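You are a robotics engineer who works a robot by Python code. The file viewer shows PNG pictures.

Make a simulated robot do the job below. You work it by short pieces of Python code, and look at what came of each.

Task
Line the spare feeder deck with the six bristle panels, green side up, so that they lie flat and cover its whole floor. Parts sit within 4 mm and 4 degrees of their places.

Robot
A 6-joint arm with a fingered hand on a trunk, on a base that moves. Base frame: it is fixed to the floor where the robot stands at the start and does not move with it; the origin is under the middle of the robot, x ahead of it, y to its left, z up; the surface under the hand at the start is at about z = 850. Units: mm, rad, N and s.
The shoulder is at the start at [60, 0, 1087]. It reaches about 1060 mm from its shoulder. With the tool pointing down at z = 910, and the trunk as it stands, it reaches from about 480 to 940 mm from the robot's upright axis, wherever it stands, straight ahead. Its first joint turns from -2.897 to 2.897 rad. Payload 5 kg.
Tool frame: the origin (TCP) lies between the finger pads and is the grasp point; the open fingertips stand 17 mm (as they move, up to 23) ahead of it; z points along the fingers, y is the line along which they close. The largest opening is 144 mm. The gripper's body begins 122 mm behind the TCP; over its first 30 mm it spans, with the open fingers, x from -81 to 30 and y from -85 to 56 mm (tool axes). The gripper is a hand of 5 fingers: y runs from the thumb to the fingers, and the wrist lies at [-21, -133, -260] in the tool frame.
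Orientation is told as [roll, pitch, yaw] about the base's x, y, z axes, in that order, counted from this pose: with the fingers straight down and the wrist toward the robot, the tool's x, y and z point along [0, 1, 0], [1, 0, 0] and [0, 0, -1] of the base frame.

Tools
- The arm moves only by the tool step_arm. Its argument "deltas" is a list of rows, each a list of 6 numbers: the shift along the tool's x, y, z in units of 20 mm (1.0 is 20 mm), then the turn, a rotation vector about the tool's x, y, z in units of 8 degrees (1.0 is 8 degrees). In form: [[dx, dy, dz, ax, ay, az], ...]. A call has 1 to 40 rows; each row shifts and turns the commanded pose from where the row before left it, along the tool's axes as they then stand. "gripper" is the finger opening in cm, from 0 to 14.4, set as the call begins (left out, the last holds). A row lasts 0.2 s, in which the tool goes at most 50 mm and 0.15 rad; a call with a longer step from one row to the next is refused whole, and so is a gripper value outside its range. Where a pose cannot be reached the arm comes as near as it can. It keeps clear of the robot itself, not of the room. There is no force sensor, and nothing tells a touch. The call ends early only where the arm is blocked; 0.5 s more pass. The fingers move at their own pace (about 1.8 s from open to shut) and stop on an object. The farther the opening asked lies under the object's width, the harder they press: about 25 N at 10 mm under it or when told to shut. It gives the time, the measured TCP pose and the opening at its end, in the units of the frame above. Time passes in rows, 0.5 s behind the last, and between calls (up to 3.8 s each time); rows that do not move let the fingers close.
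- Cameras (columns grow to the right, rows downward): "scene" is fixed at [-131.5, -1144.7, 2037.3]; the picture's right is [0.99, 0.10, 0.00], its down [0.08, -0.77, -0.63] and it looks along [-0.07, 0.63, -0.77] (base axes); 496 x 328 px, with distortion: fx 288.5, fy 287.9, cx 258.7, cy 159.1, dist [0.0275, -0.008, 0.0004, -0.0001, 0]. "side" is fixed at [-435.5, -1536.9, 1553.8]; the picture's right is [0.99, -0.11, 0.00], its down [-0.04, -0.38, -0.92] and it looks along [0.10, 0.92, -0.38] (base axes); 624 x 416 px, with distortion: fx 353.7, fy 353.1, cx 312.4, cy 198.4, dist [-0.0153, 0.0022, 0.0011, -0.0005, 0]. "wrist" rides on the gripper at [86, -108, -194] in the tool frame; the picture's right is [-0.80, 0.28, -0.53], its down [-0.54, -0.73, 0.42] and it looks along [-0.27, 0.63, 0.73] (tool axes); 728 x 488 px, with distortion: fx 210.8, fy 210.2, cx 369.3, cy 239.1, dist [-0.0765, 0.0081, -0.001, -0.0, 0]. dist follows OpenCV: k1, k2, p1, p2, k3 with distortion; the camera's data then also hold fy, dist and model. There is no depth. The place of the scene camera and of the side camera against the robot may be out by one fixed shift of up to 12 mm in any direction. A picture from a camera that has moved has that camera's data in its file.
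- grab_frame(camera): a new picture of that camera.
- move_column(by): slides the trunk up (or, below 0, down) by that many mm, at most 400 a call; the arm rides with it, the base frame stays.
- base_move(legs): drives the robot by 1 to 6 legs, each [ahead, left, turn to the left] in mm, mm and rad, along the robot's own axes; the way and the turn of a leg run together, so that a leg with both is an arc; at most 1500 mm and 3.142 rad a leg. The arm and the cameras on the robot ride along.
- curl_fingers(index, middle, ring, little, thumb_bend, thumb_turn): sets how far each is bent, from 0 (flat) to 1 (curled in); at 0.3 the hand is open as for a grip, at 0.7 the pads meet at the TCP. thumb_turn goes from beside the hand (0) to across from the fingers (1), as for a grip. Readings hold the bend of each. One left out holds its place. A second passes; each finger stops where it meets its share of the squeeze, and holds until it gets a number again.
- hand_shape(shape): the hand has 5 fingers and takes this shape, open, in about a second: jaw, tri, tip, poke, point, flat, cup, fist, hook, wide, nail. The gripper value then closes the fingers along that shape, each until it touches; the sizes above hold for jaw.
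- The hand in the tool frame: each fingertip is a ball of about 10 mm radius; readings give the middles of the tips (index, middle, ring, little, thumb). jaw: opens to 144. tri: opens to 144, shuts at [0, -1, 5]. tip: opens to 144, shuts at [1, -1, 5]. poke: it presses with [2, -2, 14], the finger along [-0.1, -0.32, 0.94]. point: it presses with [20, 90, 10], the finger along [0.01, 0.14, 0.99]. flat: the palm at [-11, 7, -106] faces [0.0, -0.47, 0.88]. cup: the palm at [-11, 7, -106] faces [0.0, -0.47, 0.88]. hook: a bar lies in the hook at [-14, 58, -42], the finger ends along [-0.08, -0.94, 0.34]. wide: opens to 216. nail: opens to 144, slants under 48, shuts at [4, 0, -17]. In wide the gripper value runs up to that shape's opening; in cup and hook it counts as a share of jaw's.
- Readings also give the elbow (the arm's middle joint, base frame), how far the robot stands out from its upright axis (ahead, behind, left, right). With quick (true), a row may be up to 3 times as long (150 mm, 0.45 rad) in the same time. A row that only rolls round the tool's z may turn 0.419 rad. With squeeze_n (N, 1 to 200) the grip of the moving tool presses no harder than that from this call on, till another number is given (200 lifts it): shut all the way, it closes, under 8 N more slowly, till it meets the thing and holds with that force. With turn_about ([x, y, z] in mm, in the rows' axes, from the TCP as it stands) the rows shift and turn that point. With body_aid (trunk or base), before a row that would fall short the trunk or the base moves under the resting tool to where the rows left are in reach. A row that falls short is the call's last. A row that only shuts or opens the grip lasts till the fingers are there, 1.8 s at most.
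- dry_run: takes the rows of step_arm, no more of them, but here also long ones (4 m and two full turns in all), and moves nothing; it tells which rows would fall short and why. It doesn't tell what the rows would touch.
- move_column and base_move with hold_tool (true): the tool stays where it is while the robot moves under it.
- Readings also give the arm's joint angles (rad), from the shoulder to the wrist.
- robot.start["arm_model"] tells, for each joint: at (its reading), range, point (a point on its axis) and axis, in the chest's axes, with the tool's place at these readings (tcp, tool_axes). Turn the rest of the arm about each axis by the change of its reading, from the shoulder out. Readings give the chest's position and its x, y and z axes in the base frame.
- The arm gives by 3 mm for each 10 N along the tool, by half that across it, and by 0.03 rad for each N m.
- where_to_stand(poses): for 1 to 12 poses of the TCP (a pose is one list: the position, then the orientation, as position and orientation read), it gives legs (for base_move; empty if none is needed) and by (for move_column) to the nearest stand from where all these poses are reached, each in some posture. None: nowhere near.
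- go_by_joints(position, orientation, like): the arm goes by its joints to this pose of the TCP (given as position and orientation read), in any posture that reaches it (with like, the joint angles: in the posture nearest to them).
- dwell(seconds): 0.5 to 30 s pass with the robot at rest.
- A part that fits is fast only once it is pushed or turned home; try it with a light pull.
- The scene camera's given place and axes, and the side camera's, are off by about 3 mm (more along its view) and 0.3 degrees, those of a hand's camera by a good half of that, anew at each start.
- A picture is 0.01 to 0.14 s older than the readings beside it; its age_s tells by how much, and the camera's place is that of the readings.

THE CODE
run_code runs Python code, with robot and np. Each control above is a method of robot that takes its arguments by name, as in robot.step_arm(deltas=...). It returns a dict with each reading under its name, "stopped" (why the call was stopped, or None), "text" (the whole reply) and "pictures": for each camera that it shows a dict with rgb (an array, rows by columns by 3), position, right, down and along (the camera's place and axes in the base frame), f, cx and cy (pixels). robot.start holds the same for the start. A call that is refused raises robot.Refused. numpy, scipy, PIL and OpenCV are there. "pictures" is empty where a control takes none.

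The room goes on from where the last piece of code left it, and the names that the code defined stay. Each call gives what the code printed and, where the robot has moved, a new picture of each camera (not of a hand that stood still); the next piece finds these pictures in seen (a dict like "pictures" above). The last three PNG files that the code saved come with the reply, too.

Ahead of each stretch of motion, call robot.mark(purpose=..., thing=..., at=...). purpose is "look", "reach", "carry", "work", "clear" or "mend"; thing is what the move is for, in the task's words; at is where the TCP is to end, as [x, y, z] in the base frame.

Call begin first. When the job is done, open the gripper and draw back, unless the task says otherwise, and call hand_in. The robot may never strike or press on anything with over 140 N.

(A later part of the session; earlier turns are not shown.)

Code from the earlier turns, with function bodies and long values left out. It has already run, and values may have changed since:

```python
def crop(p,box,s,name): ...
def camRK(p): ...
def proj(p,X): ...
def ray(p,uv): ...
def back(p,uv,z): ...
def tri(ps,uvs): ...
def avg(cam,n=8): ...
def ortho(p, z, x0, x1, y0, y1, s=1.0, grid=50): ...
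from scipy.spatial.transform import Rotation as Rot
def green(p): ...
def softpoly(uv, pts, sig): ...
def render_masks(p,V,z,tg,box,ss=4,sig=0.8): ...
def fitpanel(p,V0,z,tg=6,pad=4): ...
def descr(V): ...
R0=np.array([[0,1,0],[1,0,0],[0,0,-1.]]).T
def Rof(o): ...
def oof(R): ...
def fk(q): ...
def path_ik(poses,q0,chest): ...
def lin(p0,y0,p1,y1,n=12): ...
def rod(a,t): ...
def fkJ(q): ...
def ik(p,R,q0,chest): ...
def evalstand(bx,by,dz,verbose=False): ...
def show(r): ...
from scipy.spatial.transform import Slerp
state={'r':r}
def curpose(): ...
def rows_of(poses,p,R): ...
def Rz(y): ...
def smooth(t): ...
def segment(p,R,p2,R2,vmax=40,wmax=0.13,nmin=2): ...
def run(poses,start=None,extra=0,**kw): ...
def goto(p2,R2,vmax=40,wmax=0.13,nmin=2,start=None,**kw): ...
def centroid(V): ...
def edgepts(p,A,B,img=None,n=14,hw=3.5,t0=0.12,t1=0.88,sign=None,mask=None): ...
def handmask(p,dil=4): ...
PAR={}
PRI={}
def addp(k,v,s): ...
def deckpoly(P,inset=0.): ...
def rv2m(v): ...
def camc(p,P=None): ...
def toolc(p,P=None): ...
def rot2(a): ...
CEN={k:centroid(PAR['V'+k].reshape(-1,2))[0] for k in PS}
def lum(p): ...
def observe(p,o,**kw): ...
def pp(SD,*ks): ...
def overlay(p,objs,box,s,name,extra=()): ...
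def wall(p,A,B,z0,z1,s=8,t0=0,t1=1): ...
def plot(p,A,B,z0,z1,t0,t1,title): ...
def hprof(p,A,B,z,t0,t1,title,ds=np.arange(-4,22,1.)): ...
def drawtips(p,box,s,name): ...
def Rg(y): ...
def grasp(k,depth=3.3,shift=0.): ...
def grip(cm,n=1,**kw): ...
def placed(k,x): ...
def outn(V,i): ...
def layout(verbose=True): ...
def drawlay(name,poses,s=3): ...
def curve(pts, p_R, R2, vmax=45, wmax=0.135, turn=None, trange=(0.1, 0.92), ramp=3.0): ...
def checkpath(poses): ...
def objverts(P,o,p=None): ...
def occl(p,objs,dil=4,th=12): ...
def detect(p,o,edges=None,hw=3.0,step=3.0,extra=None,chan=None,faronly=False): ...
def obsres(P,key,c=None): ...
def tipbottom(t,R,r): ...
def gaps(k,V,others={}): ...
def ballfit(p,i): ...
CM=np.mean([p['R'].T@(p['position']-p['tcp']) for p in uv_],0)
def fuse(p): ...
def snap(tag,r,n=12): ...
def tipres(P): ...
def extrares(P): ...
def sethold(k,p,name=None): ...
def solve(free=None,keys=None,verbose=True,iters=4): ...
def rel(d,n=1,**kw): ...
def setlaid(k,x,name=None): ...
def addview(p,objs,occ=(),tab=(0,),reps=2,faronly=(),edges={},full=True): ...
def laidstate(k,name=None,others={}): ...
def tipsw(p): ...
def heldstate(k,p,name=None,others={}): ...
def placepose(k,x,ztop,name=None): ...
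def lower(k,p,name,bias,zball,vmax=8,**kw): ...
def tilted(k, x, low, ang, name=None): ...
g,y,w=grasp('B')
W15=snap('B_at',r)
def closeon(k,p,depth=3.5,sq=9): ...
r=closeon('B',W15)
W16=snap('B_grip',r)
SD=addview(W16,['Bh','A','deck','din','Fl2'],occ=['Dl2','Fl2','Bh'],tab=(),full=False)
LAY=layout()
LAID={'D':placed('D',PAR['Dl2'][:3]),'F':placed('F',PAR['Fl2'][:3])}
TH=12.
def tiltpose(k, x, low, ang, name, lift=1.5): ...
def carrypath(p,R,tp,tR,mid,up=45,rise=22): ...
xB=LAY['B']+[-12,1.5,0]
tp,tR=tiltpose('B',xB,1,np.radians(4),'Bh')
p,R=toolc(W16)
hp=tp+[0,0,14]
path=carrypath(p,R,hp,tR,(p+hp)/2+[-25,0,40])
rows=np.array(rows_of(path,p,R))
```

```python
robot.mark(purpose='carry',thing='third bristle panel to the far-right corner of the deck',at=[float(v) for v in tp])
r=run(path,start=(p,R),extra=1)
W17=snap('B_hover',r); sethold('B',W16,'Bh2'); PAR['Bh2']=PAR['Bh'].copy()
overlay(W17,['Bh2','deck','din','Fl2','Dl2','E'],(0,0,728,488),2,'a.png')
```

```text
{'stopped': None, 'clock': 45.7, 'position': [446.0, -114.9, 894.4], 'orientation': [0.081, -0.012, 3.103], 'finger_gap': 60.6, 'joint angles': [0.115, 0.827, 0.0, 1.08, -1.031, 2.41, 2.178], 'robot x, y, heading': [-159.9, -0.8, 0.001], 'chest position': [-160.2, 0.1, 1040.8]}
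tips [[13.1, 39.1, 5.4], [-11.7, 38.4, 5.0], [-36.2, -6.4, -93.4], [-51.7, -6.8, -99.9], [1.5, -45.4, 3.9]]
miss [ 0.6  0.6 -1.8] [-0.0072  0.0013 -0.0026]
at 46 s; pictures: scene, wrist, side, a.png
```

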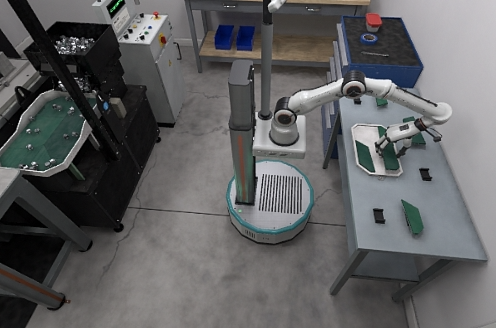

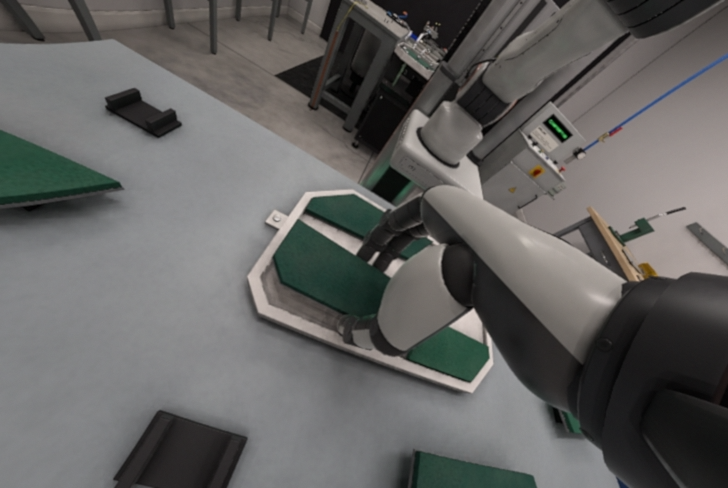

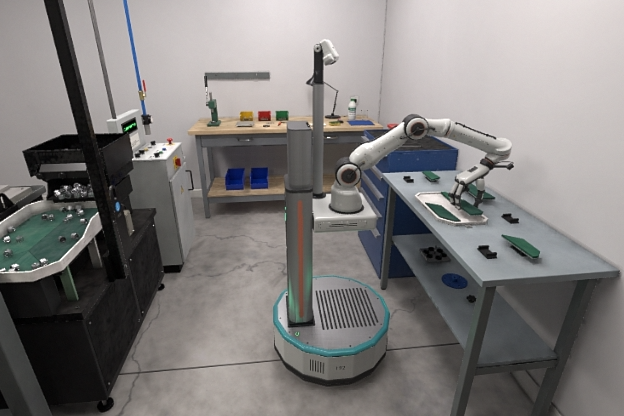

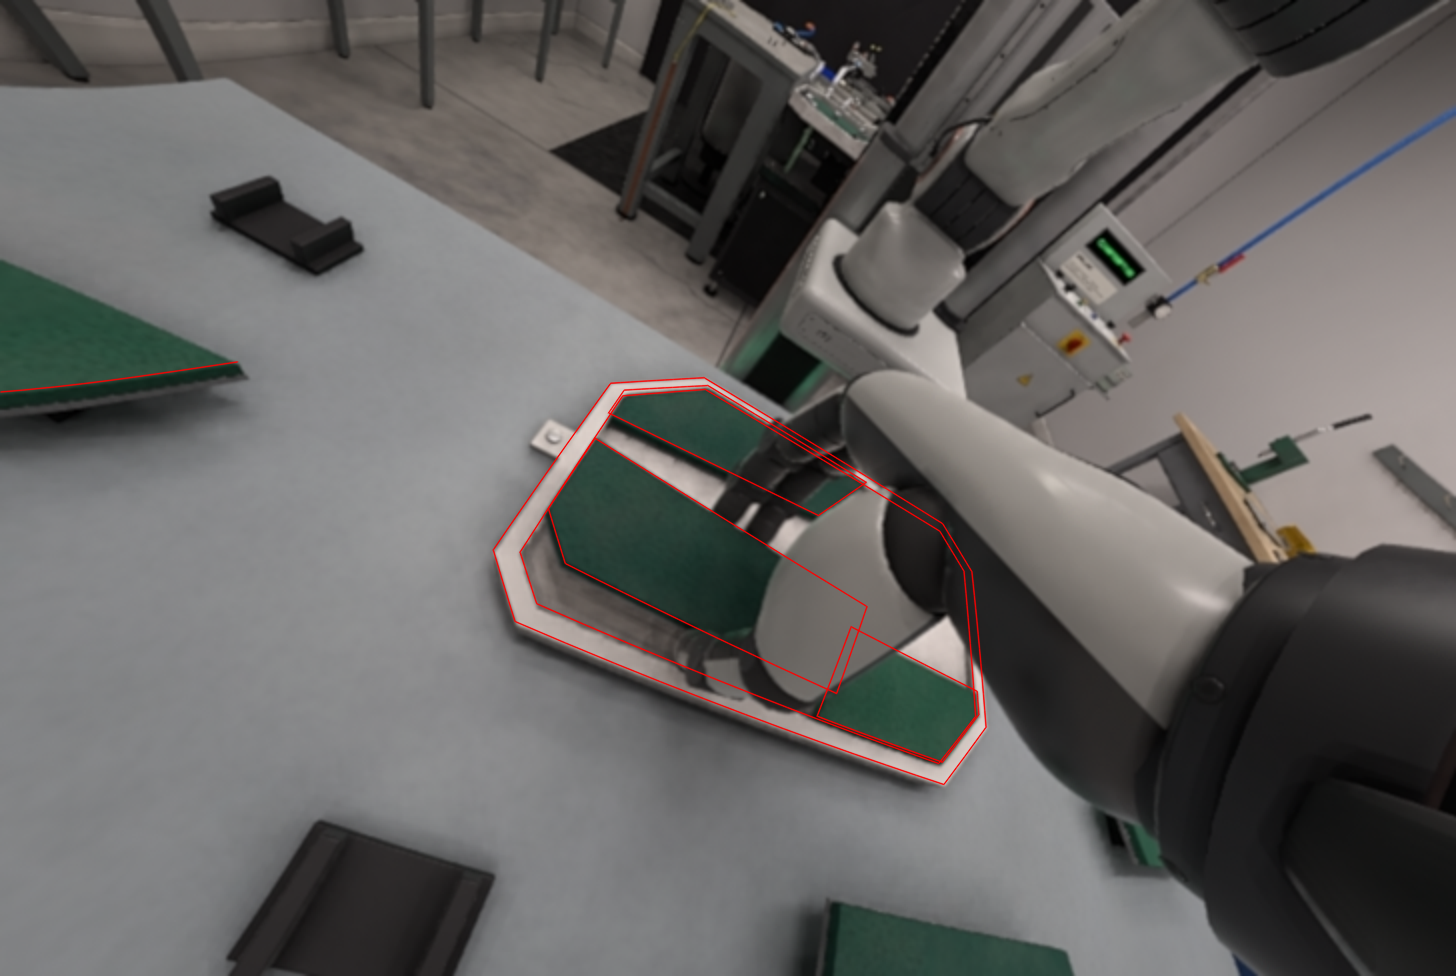

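```python
SD=addview(W17,['Bh2','deck','din','Fl2','Dl2','E'],occ=['Dl2','Fl2','Bh2'],faronly=['Fl2'],edges={'E':[3,4]})
pp(SD,'zp','zr','zl','mount','deck','Bh','Bh2','vB_hover','Fl2','Dl2'); RIMT=PAR['rimt'][0]; LAY=layout()
LAID={'D':laidstate('D','Dl2'),'F':laidstate('F','Fl2')}
X=heldstate('B',W17,'Bh2',LAID)
xB=LAY['B']+[-12,1.5,0]; gaps('B',placed('B',xB),LAID)
tp,tR=tiltpose('B',xB,1,np.radians(4),'Bh2'); print(tp-toolc(W17)[0],np.round(tipbottom(tp,tR,W17['r']),1))
overlay(W17,['Bh2','deck','din','Fl2','Dl2'],(230,170,510,410),5,'a.png')
```

```text
B_hover/Bh2:59,0.08 B_hover/deck:118,0.09 B_hover/Fl2:16,0.06 B_hover/Dl2:42,0.06 B_hover/E:79,0.10 B_hover/tab:101,0.13
zp [880.72] +- [0.63]
zr [865.808] +- [0.624]
zl [870.392] +- [0.646]
mount [0.3075, 1.625, -0.1581, -0.0015, 0.0005, 0.0014] +- [0.209, 0.208, 0.627, 0.0, 0.0, 0.0]
deck [394.204, -47.901, 0.005, 363.824, 224.196, 48.92, 27.079, 57.017, 37.153] +- [0.174, 0.179, 0.0, 0.183, 0.129, 0.112, 0.111, 0.172, 0.07]
Bh [-0.122, -3.063, -2.676, -0.003, 0.014, 0.035] +- [0.338, 0.185, 0.749, 0.006, 0.007, 0.005]
Bh2 [-0.281, -2.788, -2.798, -0.006, 0.016, 0.024] +- [0.345, 0.187, 0.75, 0.007, 0.007, 0.005]
vB_hover [-0.0768, -0.1289, 0.5162, 0.0005, -0.0005, 0.0003] +- [0.32, 0.314, 0.169, 0.001, 0.001, 0.001]
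Fl2 [463.56, 38.153, -0.003, 0.034, 0.001, -0.0] +- [0.24, 0.254, 0.003, 0.139, 0.002, 0.002]
Dl2 [327.458, -117.343, -0.002, -0.042, 0.0, -0.0] +- [0.255, 0.355, 0.004, 0.14, 0.002, 0.002]
half gap 0.94 rim gap 0.98
A1 rim [1.1 0.6]; B2 rim [0.7 1.1]; B3 rim [1.1 1.5]; B4 rim [1.2 1.3]; C3 rim [0.8 0.9]; D1 rim [0.7 0.6]; D2 rim [1.1 0.8]; D3 rim [0.9 1.2]; E0 rim [0.9 1.1]; E1 rim [-1.3  0.9]; E2 rim [3.7 0.6]; F0 rim [0.8 0.8]; F3 rim [1.4 1.5]; F4 rim [1.4 1.2]; D0 cut0 [1.2 0.9]; E3 cut0 [0.9 0.8]; A0 cut0 [0.8 1. ]; C0 cut0 [1.1 0.8]; A2 cut1 [0.9 1. ]; C2 cut1 [0.8 1. ]; F2 cut1 [0.6 1.2]; B0 cut1 [1.1 0.8]; D4 cut2 [0.9 0.9]; E4 cut2 [0.9 0.9]; A3 cut3 [0.9 0.8]; C1 cut3 [0.8 0.9]; F1 cut4 [1.2 1.2]; B1 cut4 [1.2 1.1]
D laid off nominal [-0.584 -0.315 -0.001] [-0.042  0.    -0.   ]
D gaps: rim2 [0.4 0.3] | rim3 [0.4 0.2] | rim4 [0.3 0.7]
F laid off nominal [ 0.566 -0.937 -0.   ] [ 0.034  0.001 -0.   ]
F gaps: rim0 [0.2 0.3] | rim6 [2.3 2.4] | rim7 [1.6 1.4]
B off nominal [-12.375   1.076  -0.013] top z [900.  884.5 886.1 898.7 900.1] tip bottoms [881.5 879.9 881.1]
B gaps: rim0 [11.9 14.6] | rim1 [11.2 12. ] | rim2 [2.4 3.2] | F [4.4 3.8]
B gaps: rim0 [12.6 13.1] | rim1 [10.7 11. ] | rim2 [2.7 2.9] | F [3.5 3.6]
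[  0.41624558   1.49419028 -13.29940896] [[ 406.4 -126.6  868.3]
 [ 407.7 -101.8  866.8]
 [ 491.2 -117.1  867.7]]
at 46 s; pictures: a.png
```

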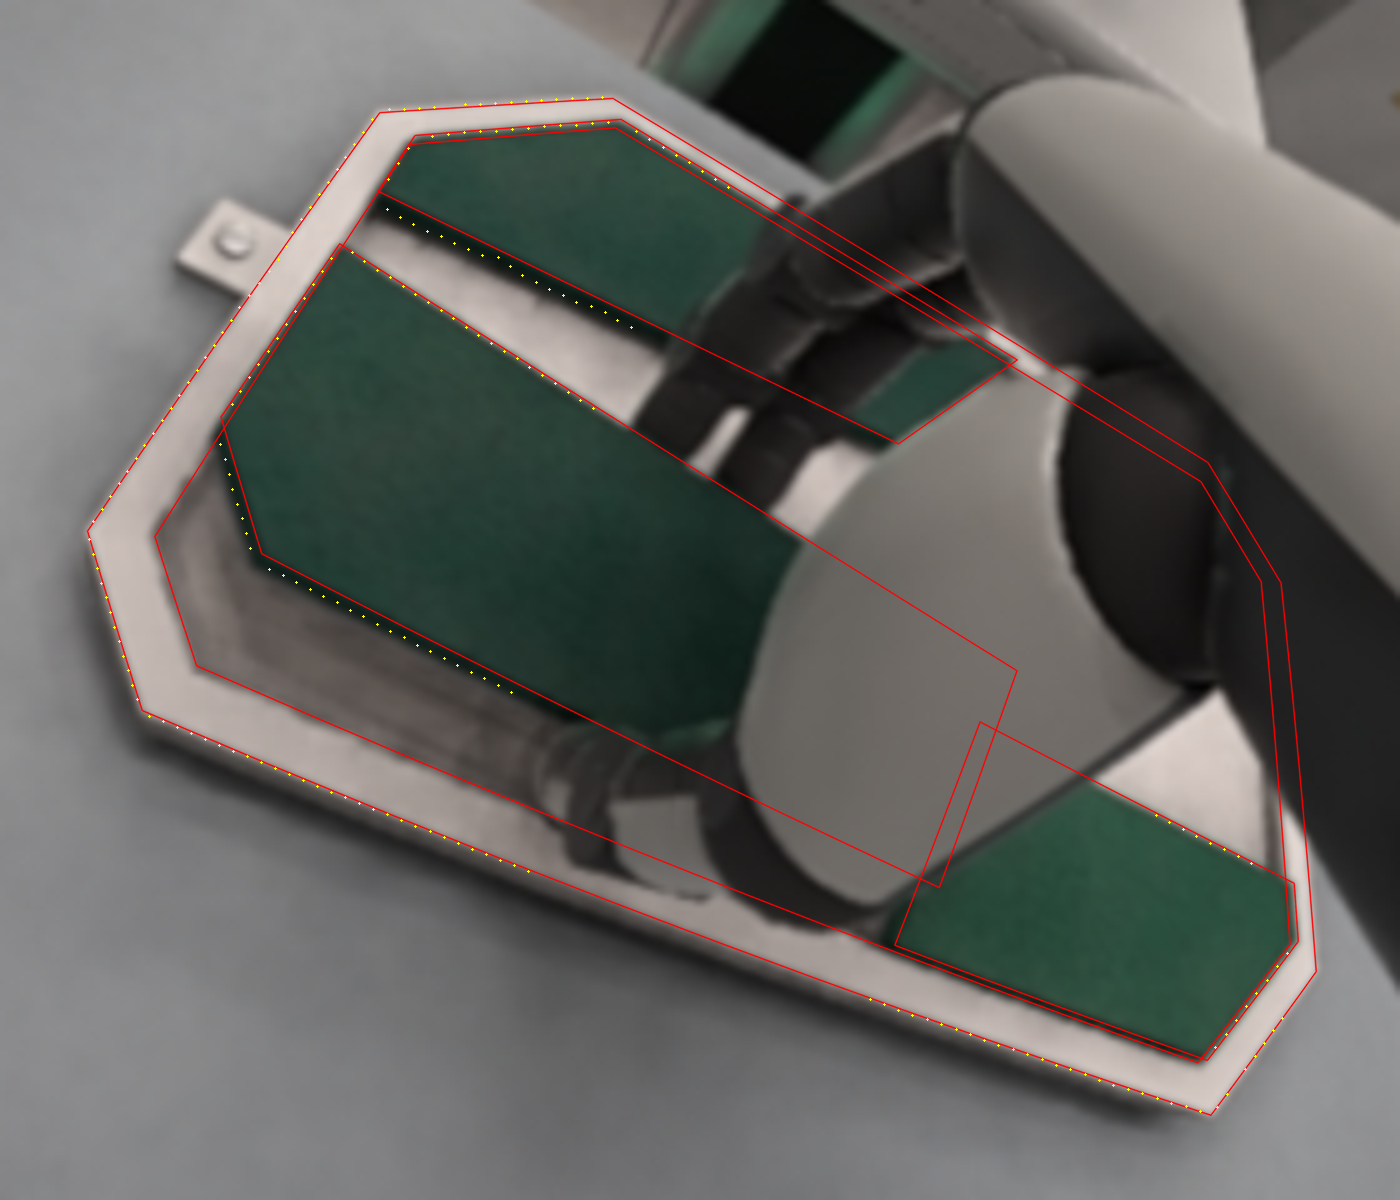

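```python
xB=LAY['B']+[-12,1.3,0]
tp,tR=tiltpose('B',xB,1,np.radians(4),'Bh2')
r=goto(tp,tR,start=toolc(W17),vmax=8,extra=1)
W18=snap('B_low',r); sethold('B',W16,'Bh3'); PAR['Bh3']=PAR['Bh2'].copy()
SD=addview(W18,['Bh3','deck','Fl2','Dl2','E'],occ=['Dl2','Fl2','Bh3'],faronly=['Fl2'],edges={'E':[3,4]},full=False); pp(SD,'Bh3','Fl2')
X=heldstate('B',W18,'Bh3',LAID)
Di=deckpoly(PAR,RIMT); mg=min(outn(Di,d)@(Di[d]-v) for d in range(8) for v in X[:,:2]); print('min gap',mg)
if mg>1.2 and X[:,2].min()<875:
    r=grip(10.0)
    W19=snap('B_rel',r); setlaid('B',xB)
    SD=addview(W19,['Bl','deck','Fl2','Dl2','E'],occ=['Dl2','Fl2','Bl'],faronly=['Fl2'],edges={'E':[3,4]},full=False)
    pp(SD,'Bl'); laidstate('B','Bl',LAID)
    overlay(W19,['Bl','deck','din','Fl2','Dl2'],(230,170,510,410),5,'a.png')
```

```text
{'stopped': None, 'clock': 46.8, 'position': [445.1, -112.6, 882.8], 'orientation': [0.075, -0.008, 3.113], 'finger_gap': 60.6, 'joint angles': [0.112, 0.834, 0.0, 1.1, -0.995, 2.356, 2.206], 'robot x, y, heading': [-160.0, -0.8, 0.001], 'chest position': [-160.4, 0.1, 1040.8]}
tips [[13.1, 39.1, 5.4], [-12.1, 39.2, 5.3], [-36.2, -6.4, -93.4], [-51.7, -6.8, -99.9], [0.7, -44.1, 5.2]]
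miss [-0.8  1.7  0.7] [ 0.0003 -0.0061 -0.003 ]
B_low/Bh3:59,0.11 B_low/deck:124,0.07 B_low/Fl2:13,0.04 B_low/Dl2:44,0.11 B_low/E:76,0.12 B_low/tab:104,0.11
Bh3 [0.882, -2.441, -2.749, -0.002, 0.021, 0.025] +- [0.292, 0.11, 0.369, 0.006, 0.006, 0.005]
Fl2 [463.713, 38.515, 0.0, -0.005, 0.0, 0.0] +- [0.388, 0.509, 0.011, 0.15, 0.002, 0.002]
B off nominal [-1.3646e+01  2.1580e+00  1.0000e-03] top z [886.9 871.7 873.7 886.2 887.4] tip bottoms [868.5 866.7 867.1]
B gaps: rim0 [14.3 14.7] | rim1 [12.5 12.9] | rim2 [3.7 3.8] | F [3.5 3.7]
min gap 3.707969297855324
{'stopped': None, 'clock': 49.4, 'position': [447.6, -115.1, 882.0], 'orientation': [0.073, -0.008, 3.115], 'finger_gap': 100.3, 'joint angles': [0.113, 0.836, 0.0, 1.096, -0.997, 2.356, 2.204], 'robot x, y, heading': [-160.0, -0.8, 0.001], 'chest position': [-160.4, 0.1, 1040.8]}
tips [[12.5, 59.8, 6.0], [-11.8, 59.8, 6.2], [-34.6, -9.5, -79.6], [-52.6, -12.3, -87.9], [-1.0, -61.0, 3.9]]
B_rel/Bl:76,0.15 B_rel/deck:114,0.07 B_rel/Fl2:12,0.03 B_rel/Dl2:41,0.23 B_rel/E:77,0.13 B_rel/tab:102,0.07
Bl [442.678, -113.123, 3.131, -0.039, 0.0, -0.001] +- [0.221, 0.149, 0.004, 0.147, 0.002, 0.002]
B laid off nominal [-1.553e+01  1.019e+00 -1.000e-02] [-0.039  0.    -0.001]
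B gaps: rim0 [15.3 17.5] | rim1 [13.2 13.8] | rim2 [2.1 2.8] | F [5.  4.6]
at 49 s; pictures: scene, wrist, side, a.png
```

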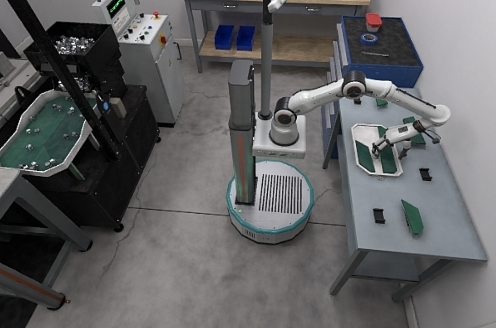

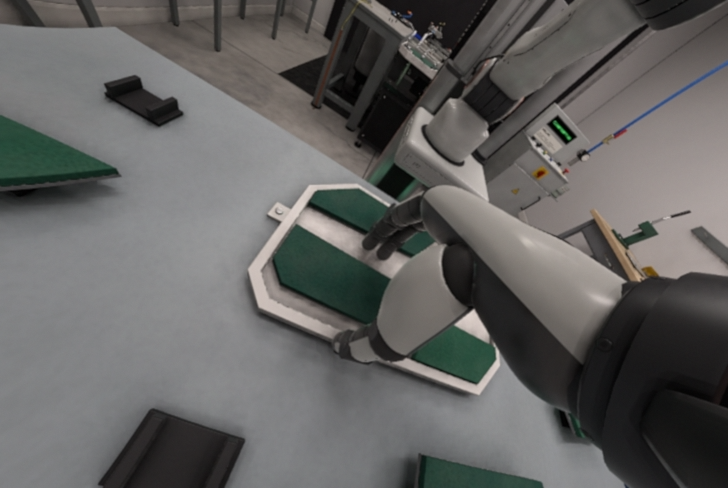

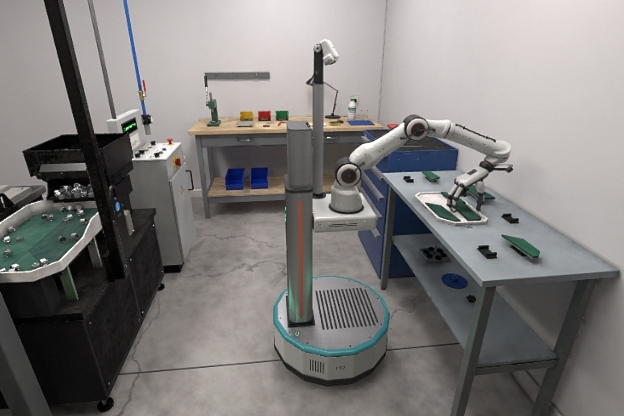

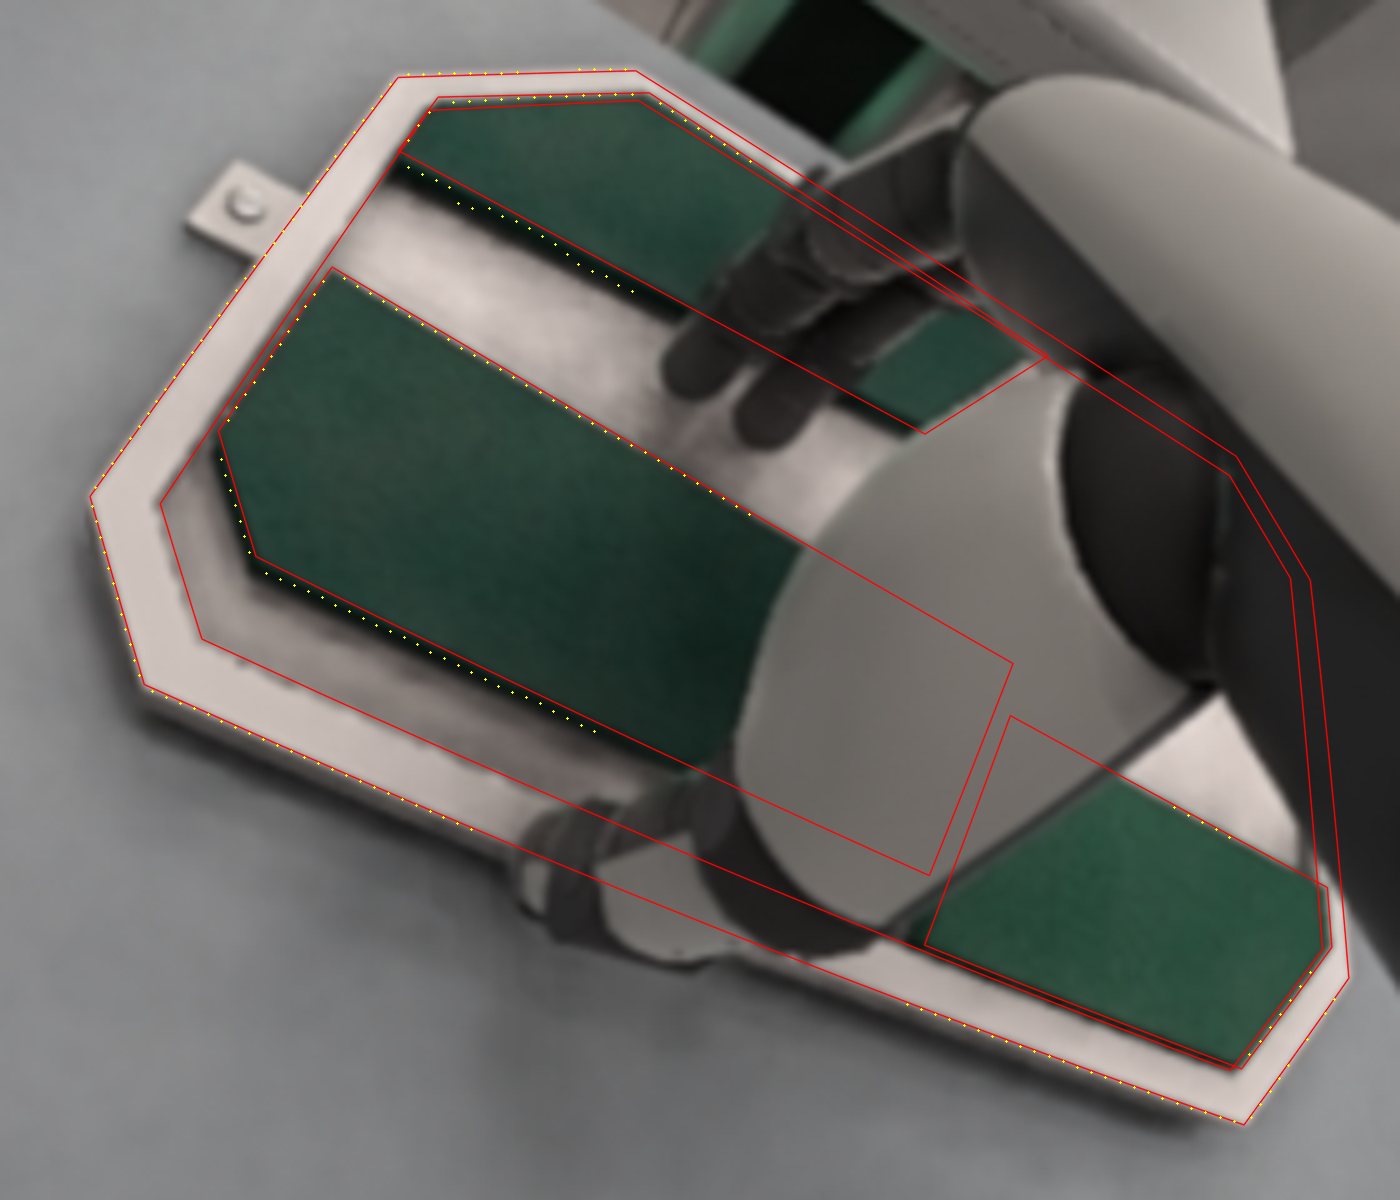

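```python
print(toolc(W18)[0],toolc(W19)[0])
def fingerpush(k,p,name,ei,target,over=1.3,thumbclear=8):
    t,R=toolc(p); V=placed(k,PAR[name][:3]); Vt=placed(k,target); n=outn(Vt,ei)
    R2=Rz(np.arctan2(n[1],n[0]))@Rot.from_rotvec([-0.014,0,0]).as_matrix()
    Tl=np.array(p['r']['fingertips'])[[0,1,4]]; mid=Tl[:2].mean(0); m0=t+R@mid
    e=V[(ei+1)%len(V)]-V[ei]; u=(m0[:2]-V[ei])@e/(e@e)
    c0=V[ei]+u*e+outn(V,ei)*11; c1=Vt[ei]+u*(Vt[(ei+1)%len(V)]-Vt[ei])+n*(10-over)
    z=PAR['zl'][0]+1.2; a=np.r_[c0,z]-R2@mid; b=np.r_[c1,z]-R2@mid
    sl=Slerp([0,1],Rot.from_matrix([R,R2])); L=np.linalg.norm(b-a); nn=max(2,int(np.ceil(L/5)))
    path=[(t+(a-t)*[.25,.25,0],sl(.4).as_matrix()),(t+(a-t)*[.65,.65,.25],sl(.85).as_matrix()),(a,R2)]+[(a+(b-a)*s,R2) for s in (1-(1-np.arange(1,nn+1)/nn)**1.4)]
    for q,Rq in path: print(np.round(q,1),np.round((q+Tl@Rq.T).ravel(),0))
    return path,(t,R)
path,s0=fingerpush('B',W19,'Bl',0,LAY['B']+[0.8,0.2,0])
robot.mark(purpose='work',thing='slide the third bristle panel into the deck corner',at=[float(v) for v in path[-1][0]])
r=run(path,start=s0,extra=1)
W20=snap('B_push',r); setlaid('B',LAY['B']+[0.8,0.2,0],'Bl2'); setlaid('F',PAR['Fl2'][:3],'Fl3')
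SD=addview(W20,['Bl2','deck','Fl3','Dl2','E'],occ=['Dl2','Fl3','Bl2'],faronly=['Fl3','Bl2'],edges={'E':[3,4]},full=False)
LAID['F']=laidstate('F','Fl3'); LAID['B']=laidstate('B','Bl2',LAID)
overlay(W20,['Bl2','deck','din','Fl3','Dl2'],(230,150,520,400),5,'a.png')
```

```text
[ 445.40809588 -114.23421711  882.56891855] [ 445.96933354 -115.14794157  882.46786519]
[ 449.7 -115.4  882.5] [ 390. -127.  878.  390. -102.  876.  511. -116.  878.]
[ 455.7 -115.7  881.1] [ 396. -127.  876.  396. -103.  876.  517. -116.  876.]
[ 460.9 -116.   876.9] [ 401. -127.  872.  401. -103.  871.  522. -116.  872.]
[ 467.1 -116.4  876.9] [ 407. -127.  872.  408. -103.  871.  528. -117.  872.]
[ 472.5 -116.8  876.9] [ 412. -128.  872.  413. -104.  871.  533. -117.  872.]
[ 476.9 -117.1  876.9] [ 417. -128.  872.  417. -104.  871.  538. -118.  872.]
[ 479.6 -117.3  876.9] [ 419. -128.  872.  420. -104.  871.  541. -118.  872.]
{'stopped': None, 'clock': 51.4, 'position': [480.8, -116.1, 875.7], 'orientation': [0.002, -0.021, 3.117], 'finger_gap': 100.7, 'joint angles': [0.136, 0.991, 0.0, 0.838, -1.138, 2.597, 1.963], 'robot x, y, heading': [-159.9, -0.8, 0.001], 'chest position': [-160.3, 0.0, 1040.7]}
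tips [[12.5, 59.8, 6.0], [-12.1, 59.6, 5.1], [-34.6, -9.5, -79.6], [-52.6, -12.3, -87.9], [-1.0, -61.0, 3.9]]
miss [ 1.2  1.2 -1.2] [-0.0018  0.007  -0.0008]
B_push/Bl2:30,0.07 B_push/deck:85,0.08 B_push/Fl3:4,0.02 B_push/Dl2:42,0.10 B_push/E:96,0.13 B_push/tab:106,0.12
F laid off nominal [ 1.123 -0.188 -0.002] [ 0.001  0.    -0.   ]
F gaps: rim0 [-0.4 -0.1] | rim6 [1.5 1.6] | rim7 [0.6 0.5]
B laid off nominal [ 1.088e+00  9.600e-02 -1.000e-03] [-0.001 -0.    -0.   ]
B gaps: rim0 [-0.6  0.1] | rim1 [0.4 0.8] | rim2 [1.2 1.5] | F [1.9 2.1]
at 51 s; pictures: scene, wrist, side, a.png
```

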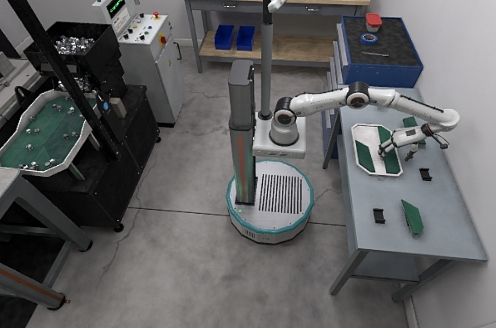

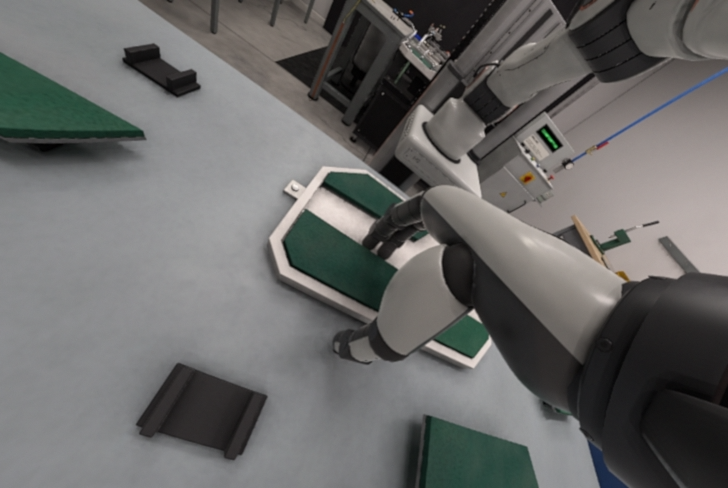

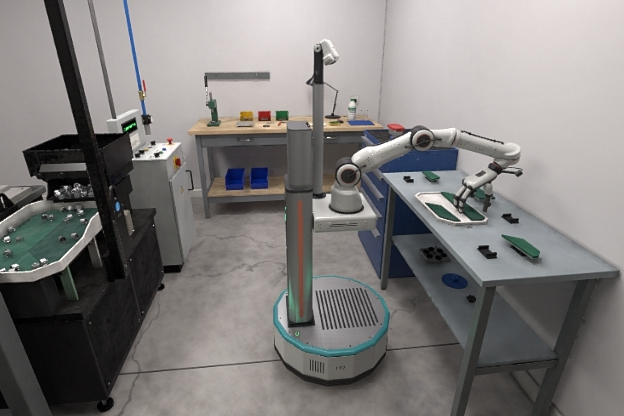

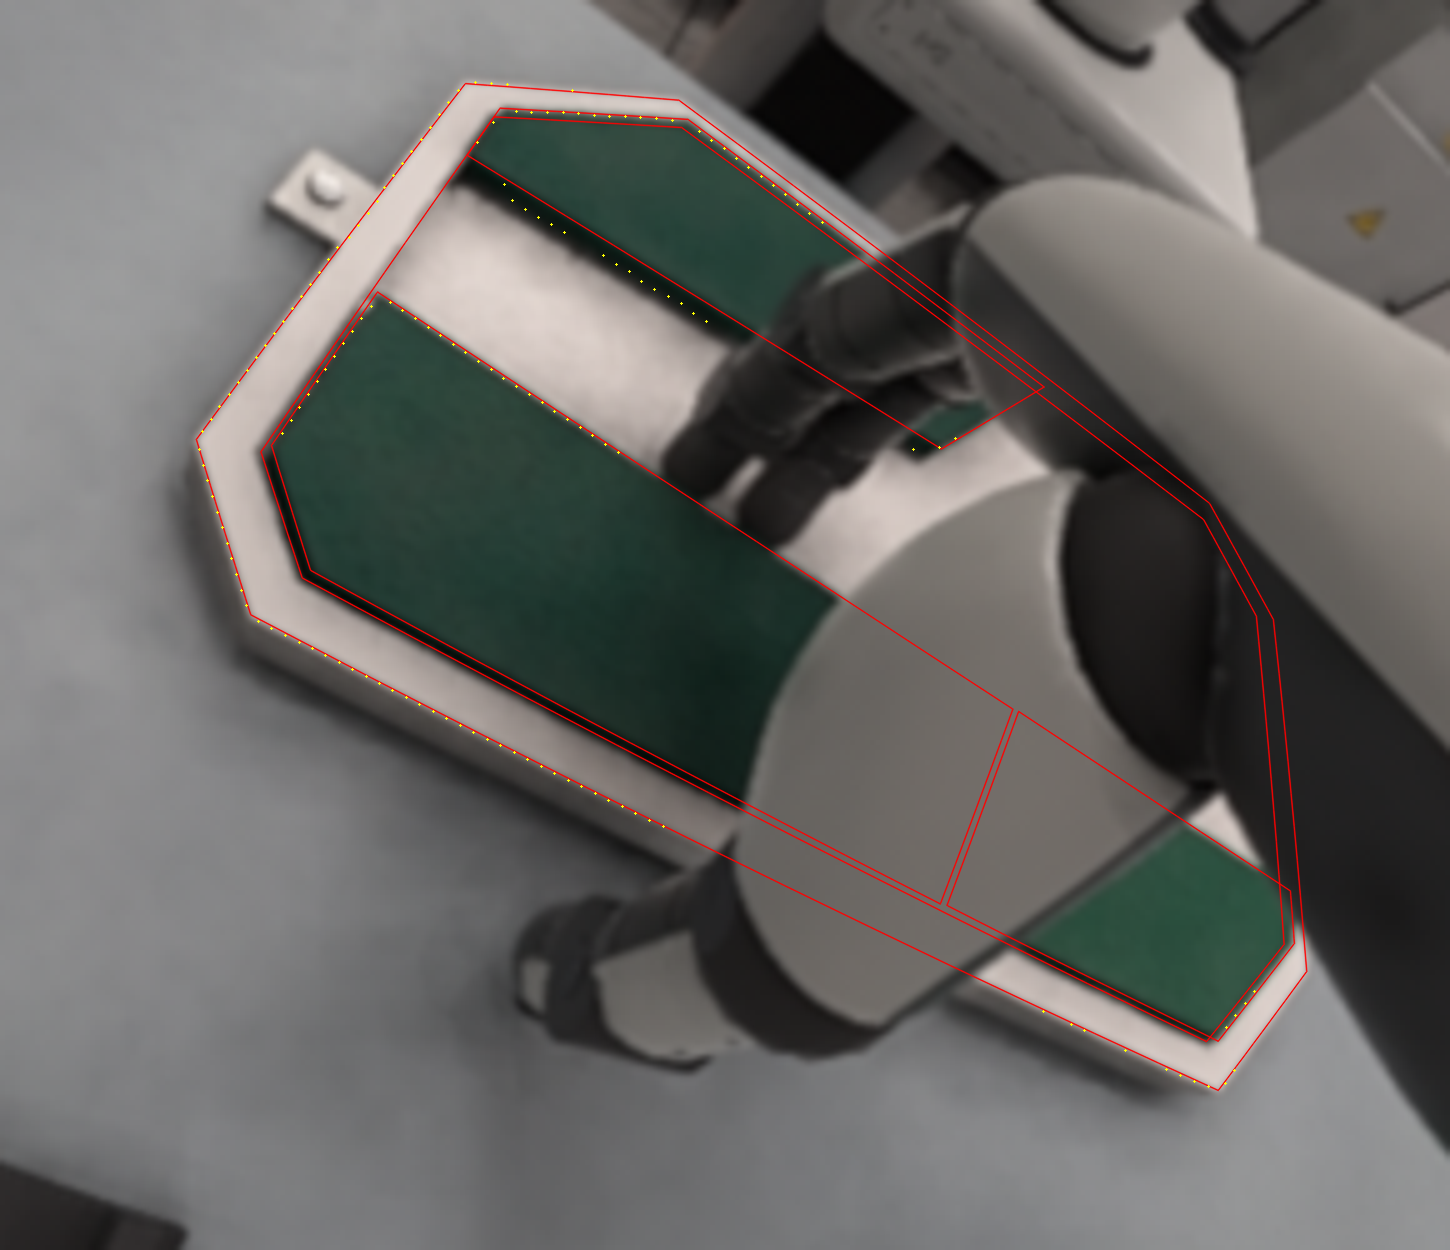

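```python
g,y,w=grasp('E'); g[2]-=0.6; print(g,np.degrees(y),w)
def backpath(pts,R,R2,tr=(0.08,0.88)):
    y0=np.arctan2((R@R0.T)[1,0],(R@R0.T)[0,0]); y1=oof(R2)[2]; turn=(y1-y0)%(2*np.pi)
    return curve(pts,R,R2,turn=turn,trange=tr,wmax=0.135)
p,R=curpose()
path=backpath([p,p+[-14,0,22],p+[-50,-20,52],[440,-330,935],g+[0,5,50],g],R,Rg(y),tr=(0.07,0.9))
checkpath(path); print(np.round([np.r_[a,np.degrees(oof(b)[2])] for a,b in path[::2]]))
```

```text
[ 494.88478181 -462.23402918  882.12036866] 0.26891756932482236 56.30537252163052
rows 29 min [ 0.13  0.28  0.84 -1.16  0.46 -1.45] max [0.81 0.98 1.83 0.43 2.61 1.97] step 0.41 err 0.0
every row is in reach
fingertips at the last pose, as now bent (base frame): [[555.0, -449.0, 876.0], [555.0, -473.0, 877.0], [484.0, -497.0, 960.0], [482.0, -514.0, 969.0], [434.0, -462.0, 876.0]]
[[ 477. -116.  882.  179.]
 [ 450. -125.  912. -175.]
 [ 437. -154.  924. -160.]
 [ 435. -184.  928. -145.]
 [ 435. -211.  930. -130.]
 [ 436. -236.  931. -115.]
 [ 437. -261.  932. -100.]
 [ 440. -285.  933.  -86.]
 [ 443. -310.  934.  -71.]
 [ 448. -334.  934.  -56.]
 [ 455. -360.  934.  -41.]
 [ 465. -387.  934.  -26.]
 [ 478. -418.  931.  -11.]
 [ 492. -453.  909.    0.]
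 [ 495. -462.  882.    0.]]
at 51 s; pictures: scene, wrist, side
```

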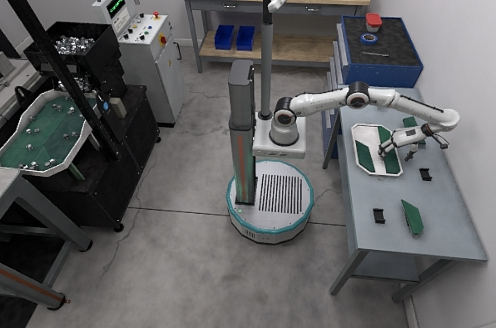

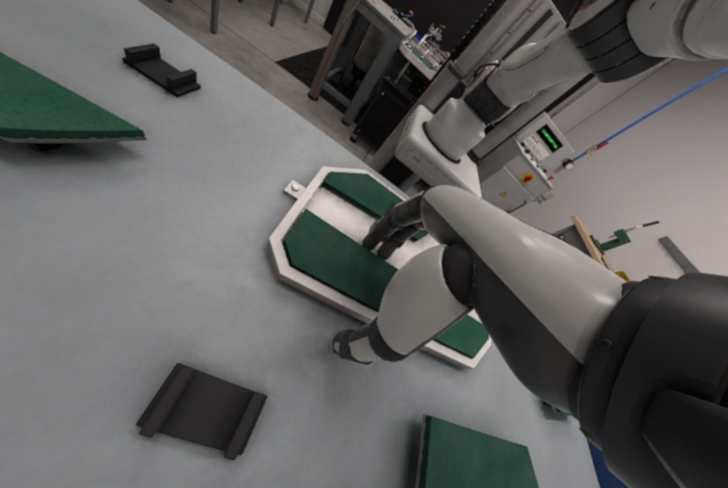

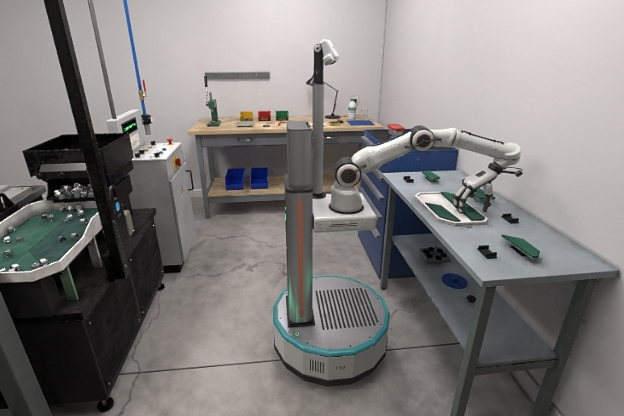

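```python
robot.mark(purpose='reach',thing='fourth bristle panel (near-left place)',at=[float(v) for v in g])
r=run(path,extra=1,gripper=9.0)
W21=snap('E_at',r)
SD=addview(W21,['E','deck','Bl2','Dl2'],occ=['Dl2','Fl3','Bl2'],tab=(0,),edges={'Bl2':[0,2],'Dl2':[0]})
pp(SD,'zp','vE_at','VE'); print(grasp('E'),toolc(W21)[0])
overlay(W21,['E','deck','din','Bl2','Dl2'],(0,0,560,488),2.5,'a.png')
```

```text
{'stopped': None, 'clock': 58.5, 'position': [495.6, -462.5, 882.0], 'orientation': [0.004, -0.021, 0.006], 'finger_gap': 90.4, 'joint angles': [0.815, 0.768, 0.0, 1.211, 0.438, 0.932, -1.466], 'robot x, y, heading': [-159.9, -0.8, 0.001], 'chest position': [-159.3, -1.2, 1041.4]}
tips [[11.7, 54.9, 5.9], [-13.3, 55.9, 5.3], [-35.1, -10.0, -78.1], [-52.6, -12.3, -87.9], [0.0, -57.0, 4.3]]
miss [ 0.7 -0.3 -0.1] [ 0.004  -0.007   0.0014]
E_at/E:69,0.10 E_at/deck:118,0.04 E_at/Bl2:71,0.07
zp [880.938] +- [0.613]
vE_at [-0.064, 0.0213, -0.0478, -0.0005, 0.0001, -0.0005] +- [0.193, 0.191, 0.236, 0.001, 0.001, 0.001]
VE [522.728, -416.69, 523.14, -514.819, 496.766, -538.337, 472.877, -541.565, 460.16, -373.474] +- [0.332, 0.298, 0.576, 4.487, 4.946, 3.865, 0.415, 3.78, 0.186, 0.236]
(array([ 494.88223747, -461.7506187 ,  882.93834694]), np.float64(0.004195394636826855), np.float64(56.0696885730258)) [ 495.89412048 -462.08832661  881.57435097]
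at 58 s; pictures: scene, wrist, side, a.png
```

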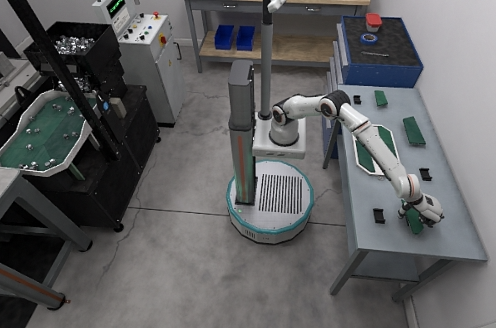

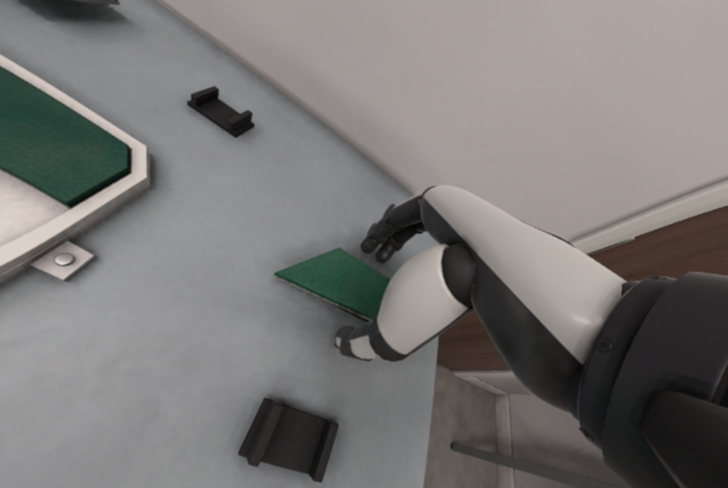

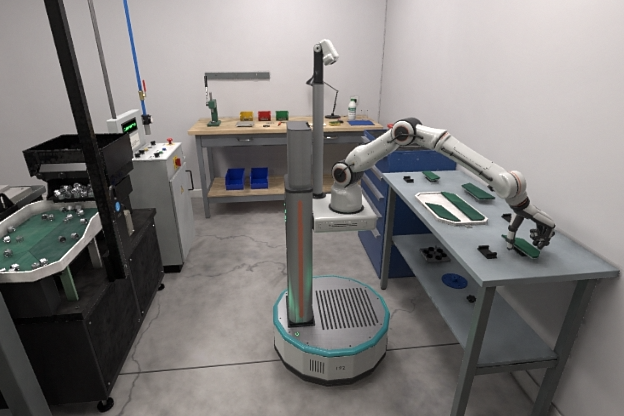

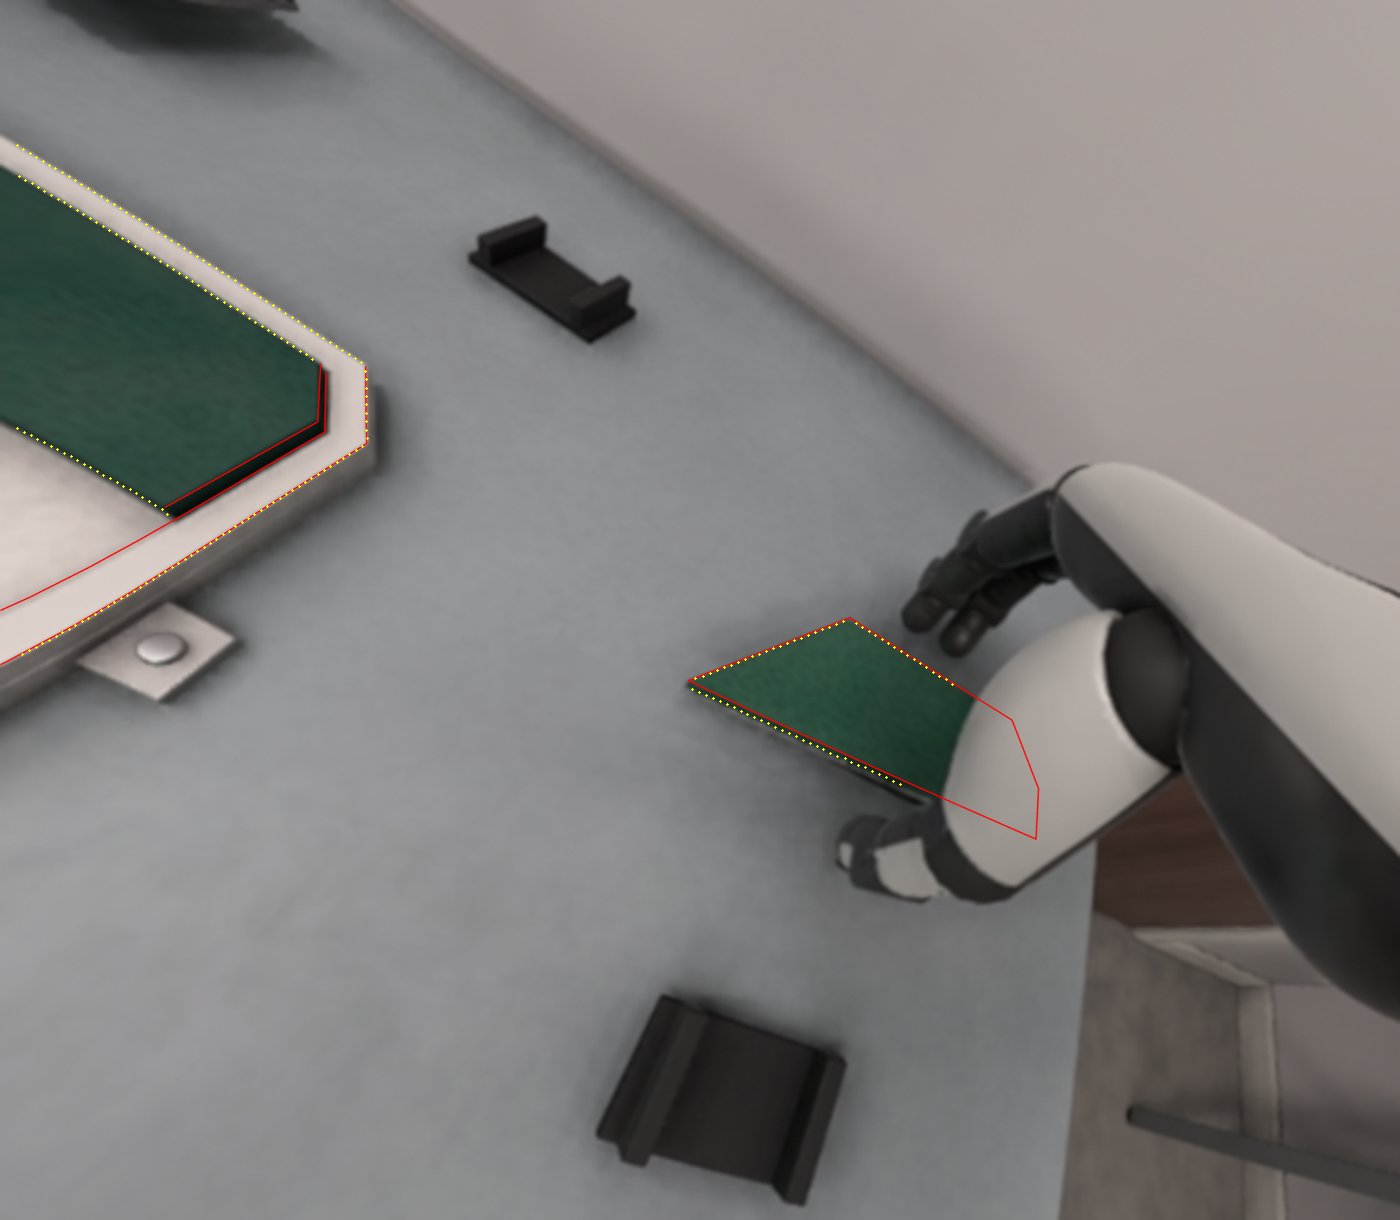

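```python
r=grip(3.9,squeeze_n=9)
W22=snap('E_grip',r); sethold('E',W21)
# hidden end of E: follows the deck corner, 1 mm inside
for it in range(4):
    LAY=layout(False); Dq=deckpoly(PAR,RIMT+1.0); V=placed('E',LAY['E']); V[1]=Dq[5]; V[2]=Dq[6]
    e=V[3]-V[4]; f=Dq[7]-Dq[6]; s=np.linalg.solve(np.c_[e,-f],Dq[6]-V[4]); V[3]=V[4]+e*s[0]
    Vn=(V-LAY['E'][:2])@rot2(LAY['E'][2])+CEN['E']; PAR['VE']=Vn.ravel().copy()
PRI['VE']=(PAR['VE'].copy(),np.array([6,6,.7,.7,.7,.7,.7,.7,6,6.])); print(np.round(Vn,1))
SD=addview(W22,['Eh','deck','Bl2'],occ=['Dl2','Fl3','Bl2','Eh'],edges={'Bl2':[0,2]},full=False); pp(SD,'Eh')
LAY=layout()
xE=LAY['E']+[8,-2.0,0]; gaps('E',placed('E',xE),LAID)
assert 49<r['finger_gap']<58
tp,tR=tiltpose('E',xE,-1,np.radians(5),'Eh'); print(tp,np.round(tipbottom(tp,tR,W22['r']),1))
p,R=toolc(W22); hp=tp+[0,0,14]
path=carrypath(p,R,hp,tR,(p+hp)/2+[20,0,42]); checkpath(path)
print(np.round([np.r_[a,np.degrees(oof(b)[2])] for a,b in path[::3]]))
```

```text
{'stopped': None, 'clock': 60.0, 'position': [495.9, -463.3, 881.6], 'orientation': [0.006, -0.021, 0.006], 'finger_gap': 52.3, 'joint angles': [0.815, 0.77, 0.0, 1.211, 0.44, 0.932, -1.466], 'robot x, y, heading': [-159.9, -0.8, 0.001], 'chest position': [-159.3, -1.2, 1041.3]}
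tips [[11.7, 33.6, 6.5], [-12.7, 33.7, 5.9], [-35.4, -10.0, -83.9], [-51.1, -10.8, -94.0], [1.2, -39.4, 5.0]]
[[ 522.7 -416.7]
 [ 523.2 -510.7]
 [ 493.7 -540.6]
 [ 472.8 -540.8]
 [ 460.2 -373.5]]
E_grip/Eh:46,0.06 E_grip/deck:118,0.11 E_grip/Bl2:71,0.11
Eh [-1.98, -6.026, -0.708, -0.006, 0.023, -0.011] +- [0.313, 0.177, 0.361, 0.007, 0.007, 0.004]
half gap 1.03 rim gap 0.95
A1 rim [1.  0.6]; B2 rim [0.6 1.1]; B3 rim [1.1 1.4]; B4 rim [1.1 1.2]; C3 rim [0.7 0.8]; D1 rim [0.7 0.8]; D2 rim [1.3 0.7]; D3 rim [0.8 1.1]; E0 rim [0.8 1. ]; E1 rim [0.9 0.9]; E2 rim [0.9 0.9]; F0 rim [0.8 0.8]; F3 rim [1.4 1.4]; F4 rim [1.4 1.1]; D0 cut0 [1.1 1. ]; E3 cut0 [1.  0.9]; A0 cut0 [0.9 1.1]; C0 cut0 [1.2 0.9]; A2 cut1 [1.  1.1]; C2 cut1 [0.9 1.1]; F2 cut1 [0.7 1.2]; B0 cut1 [1.3 0.9]; D4 cut2 [1. 1.]; E4 cut2 [1. 1.]; A3 cut3 [0.9 0.8]; C1 cut3 [0.8 0.9]; F1 cut4 [1.2 1.3]; B1 cut4 [1.3 1.2]
E gaps: rim4 [8.8 9. ] | rim5 [8. 8.] | rim6 [3. 3.] | D [5.6 5.8]
[328.82399892  39.46818535 880.4123787 ] [[295.2  28.  863.7]
 [294.9  52.2 866.3]
 [368.1  39.1 864.5]]
rows 31 min [-0.08  0.21  1.21 -1.13  0.4  -1.46] max [0.81 0.76 1.94 0.46 2.2  2.46] step 0.46 err 0.0
every row is in reach
fingertips at the last pose, as now bent (base frame): [[293.0, 29.0, 887.0], [292.0, 53.0, 889.0], [338.0, 69.0, 979.0], [339.0, 85.0, 990.0], [366.0, 41.0, 888.0]]
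[[ 496. -462.  889.    0.]
 [ 477. -386.  926.   -5.]
 [ 461. -326.  929.  -26.]
 [ 448. -278.  929.  -47.]
 [ 435. -235.  928.  -69.]
 [ 421. -193.  928.  -90.]
 [ 406. -152.  926. -111.]
 [ 390. -110.  924. -133.]
 [ 371.  -63.  922. -154.]
 [ 347.   -5.  915. -175.]
 [ 329.   39.  894. -179.]]
at 60 s; pictures: scene, wrist, side
```

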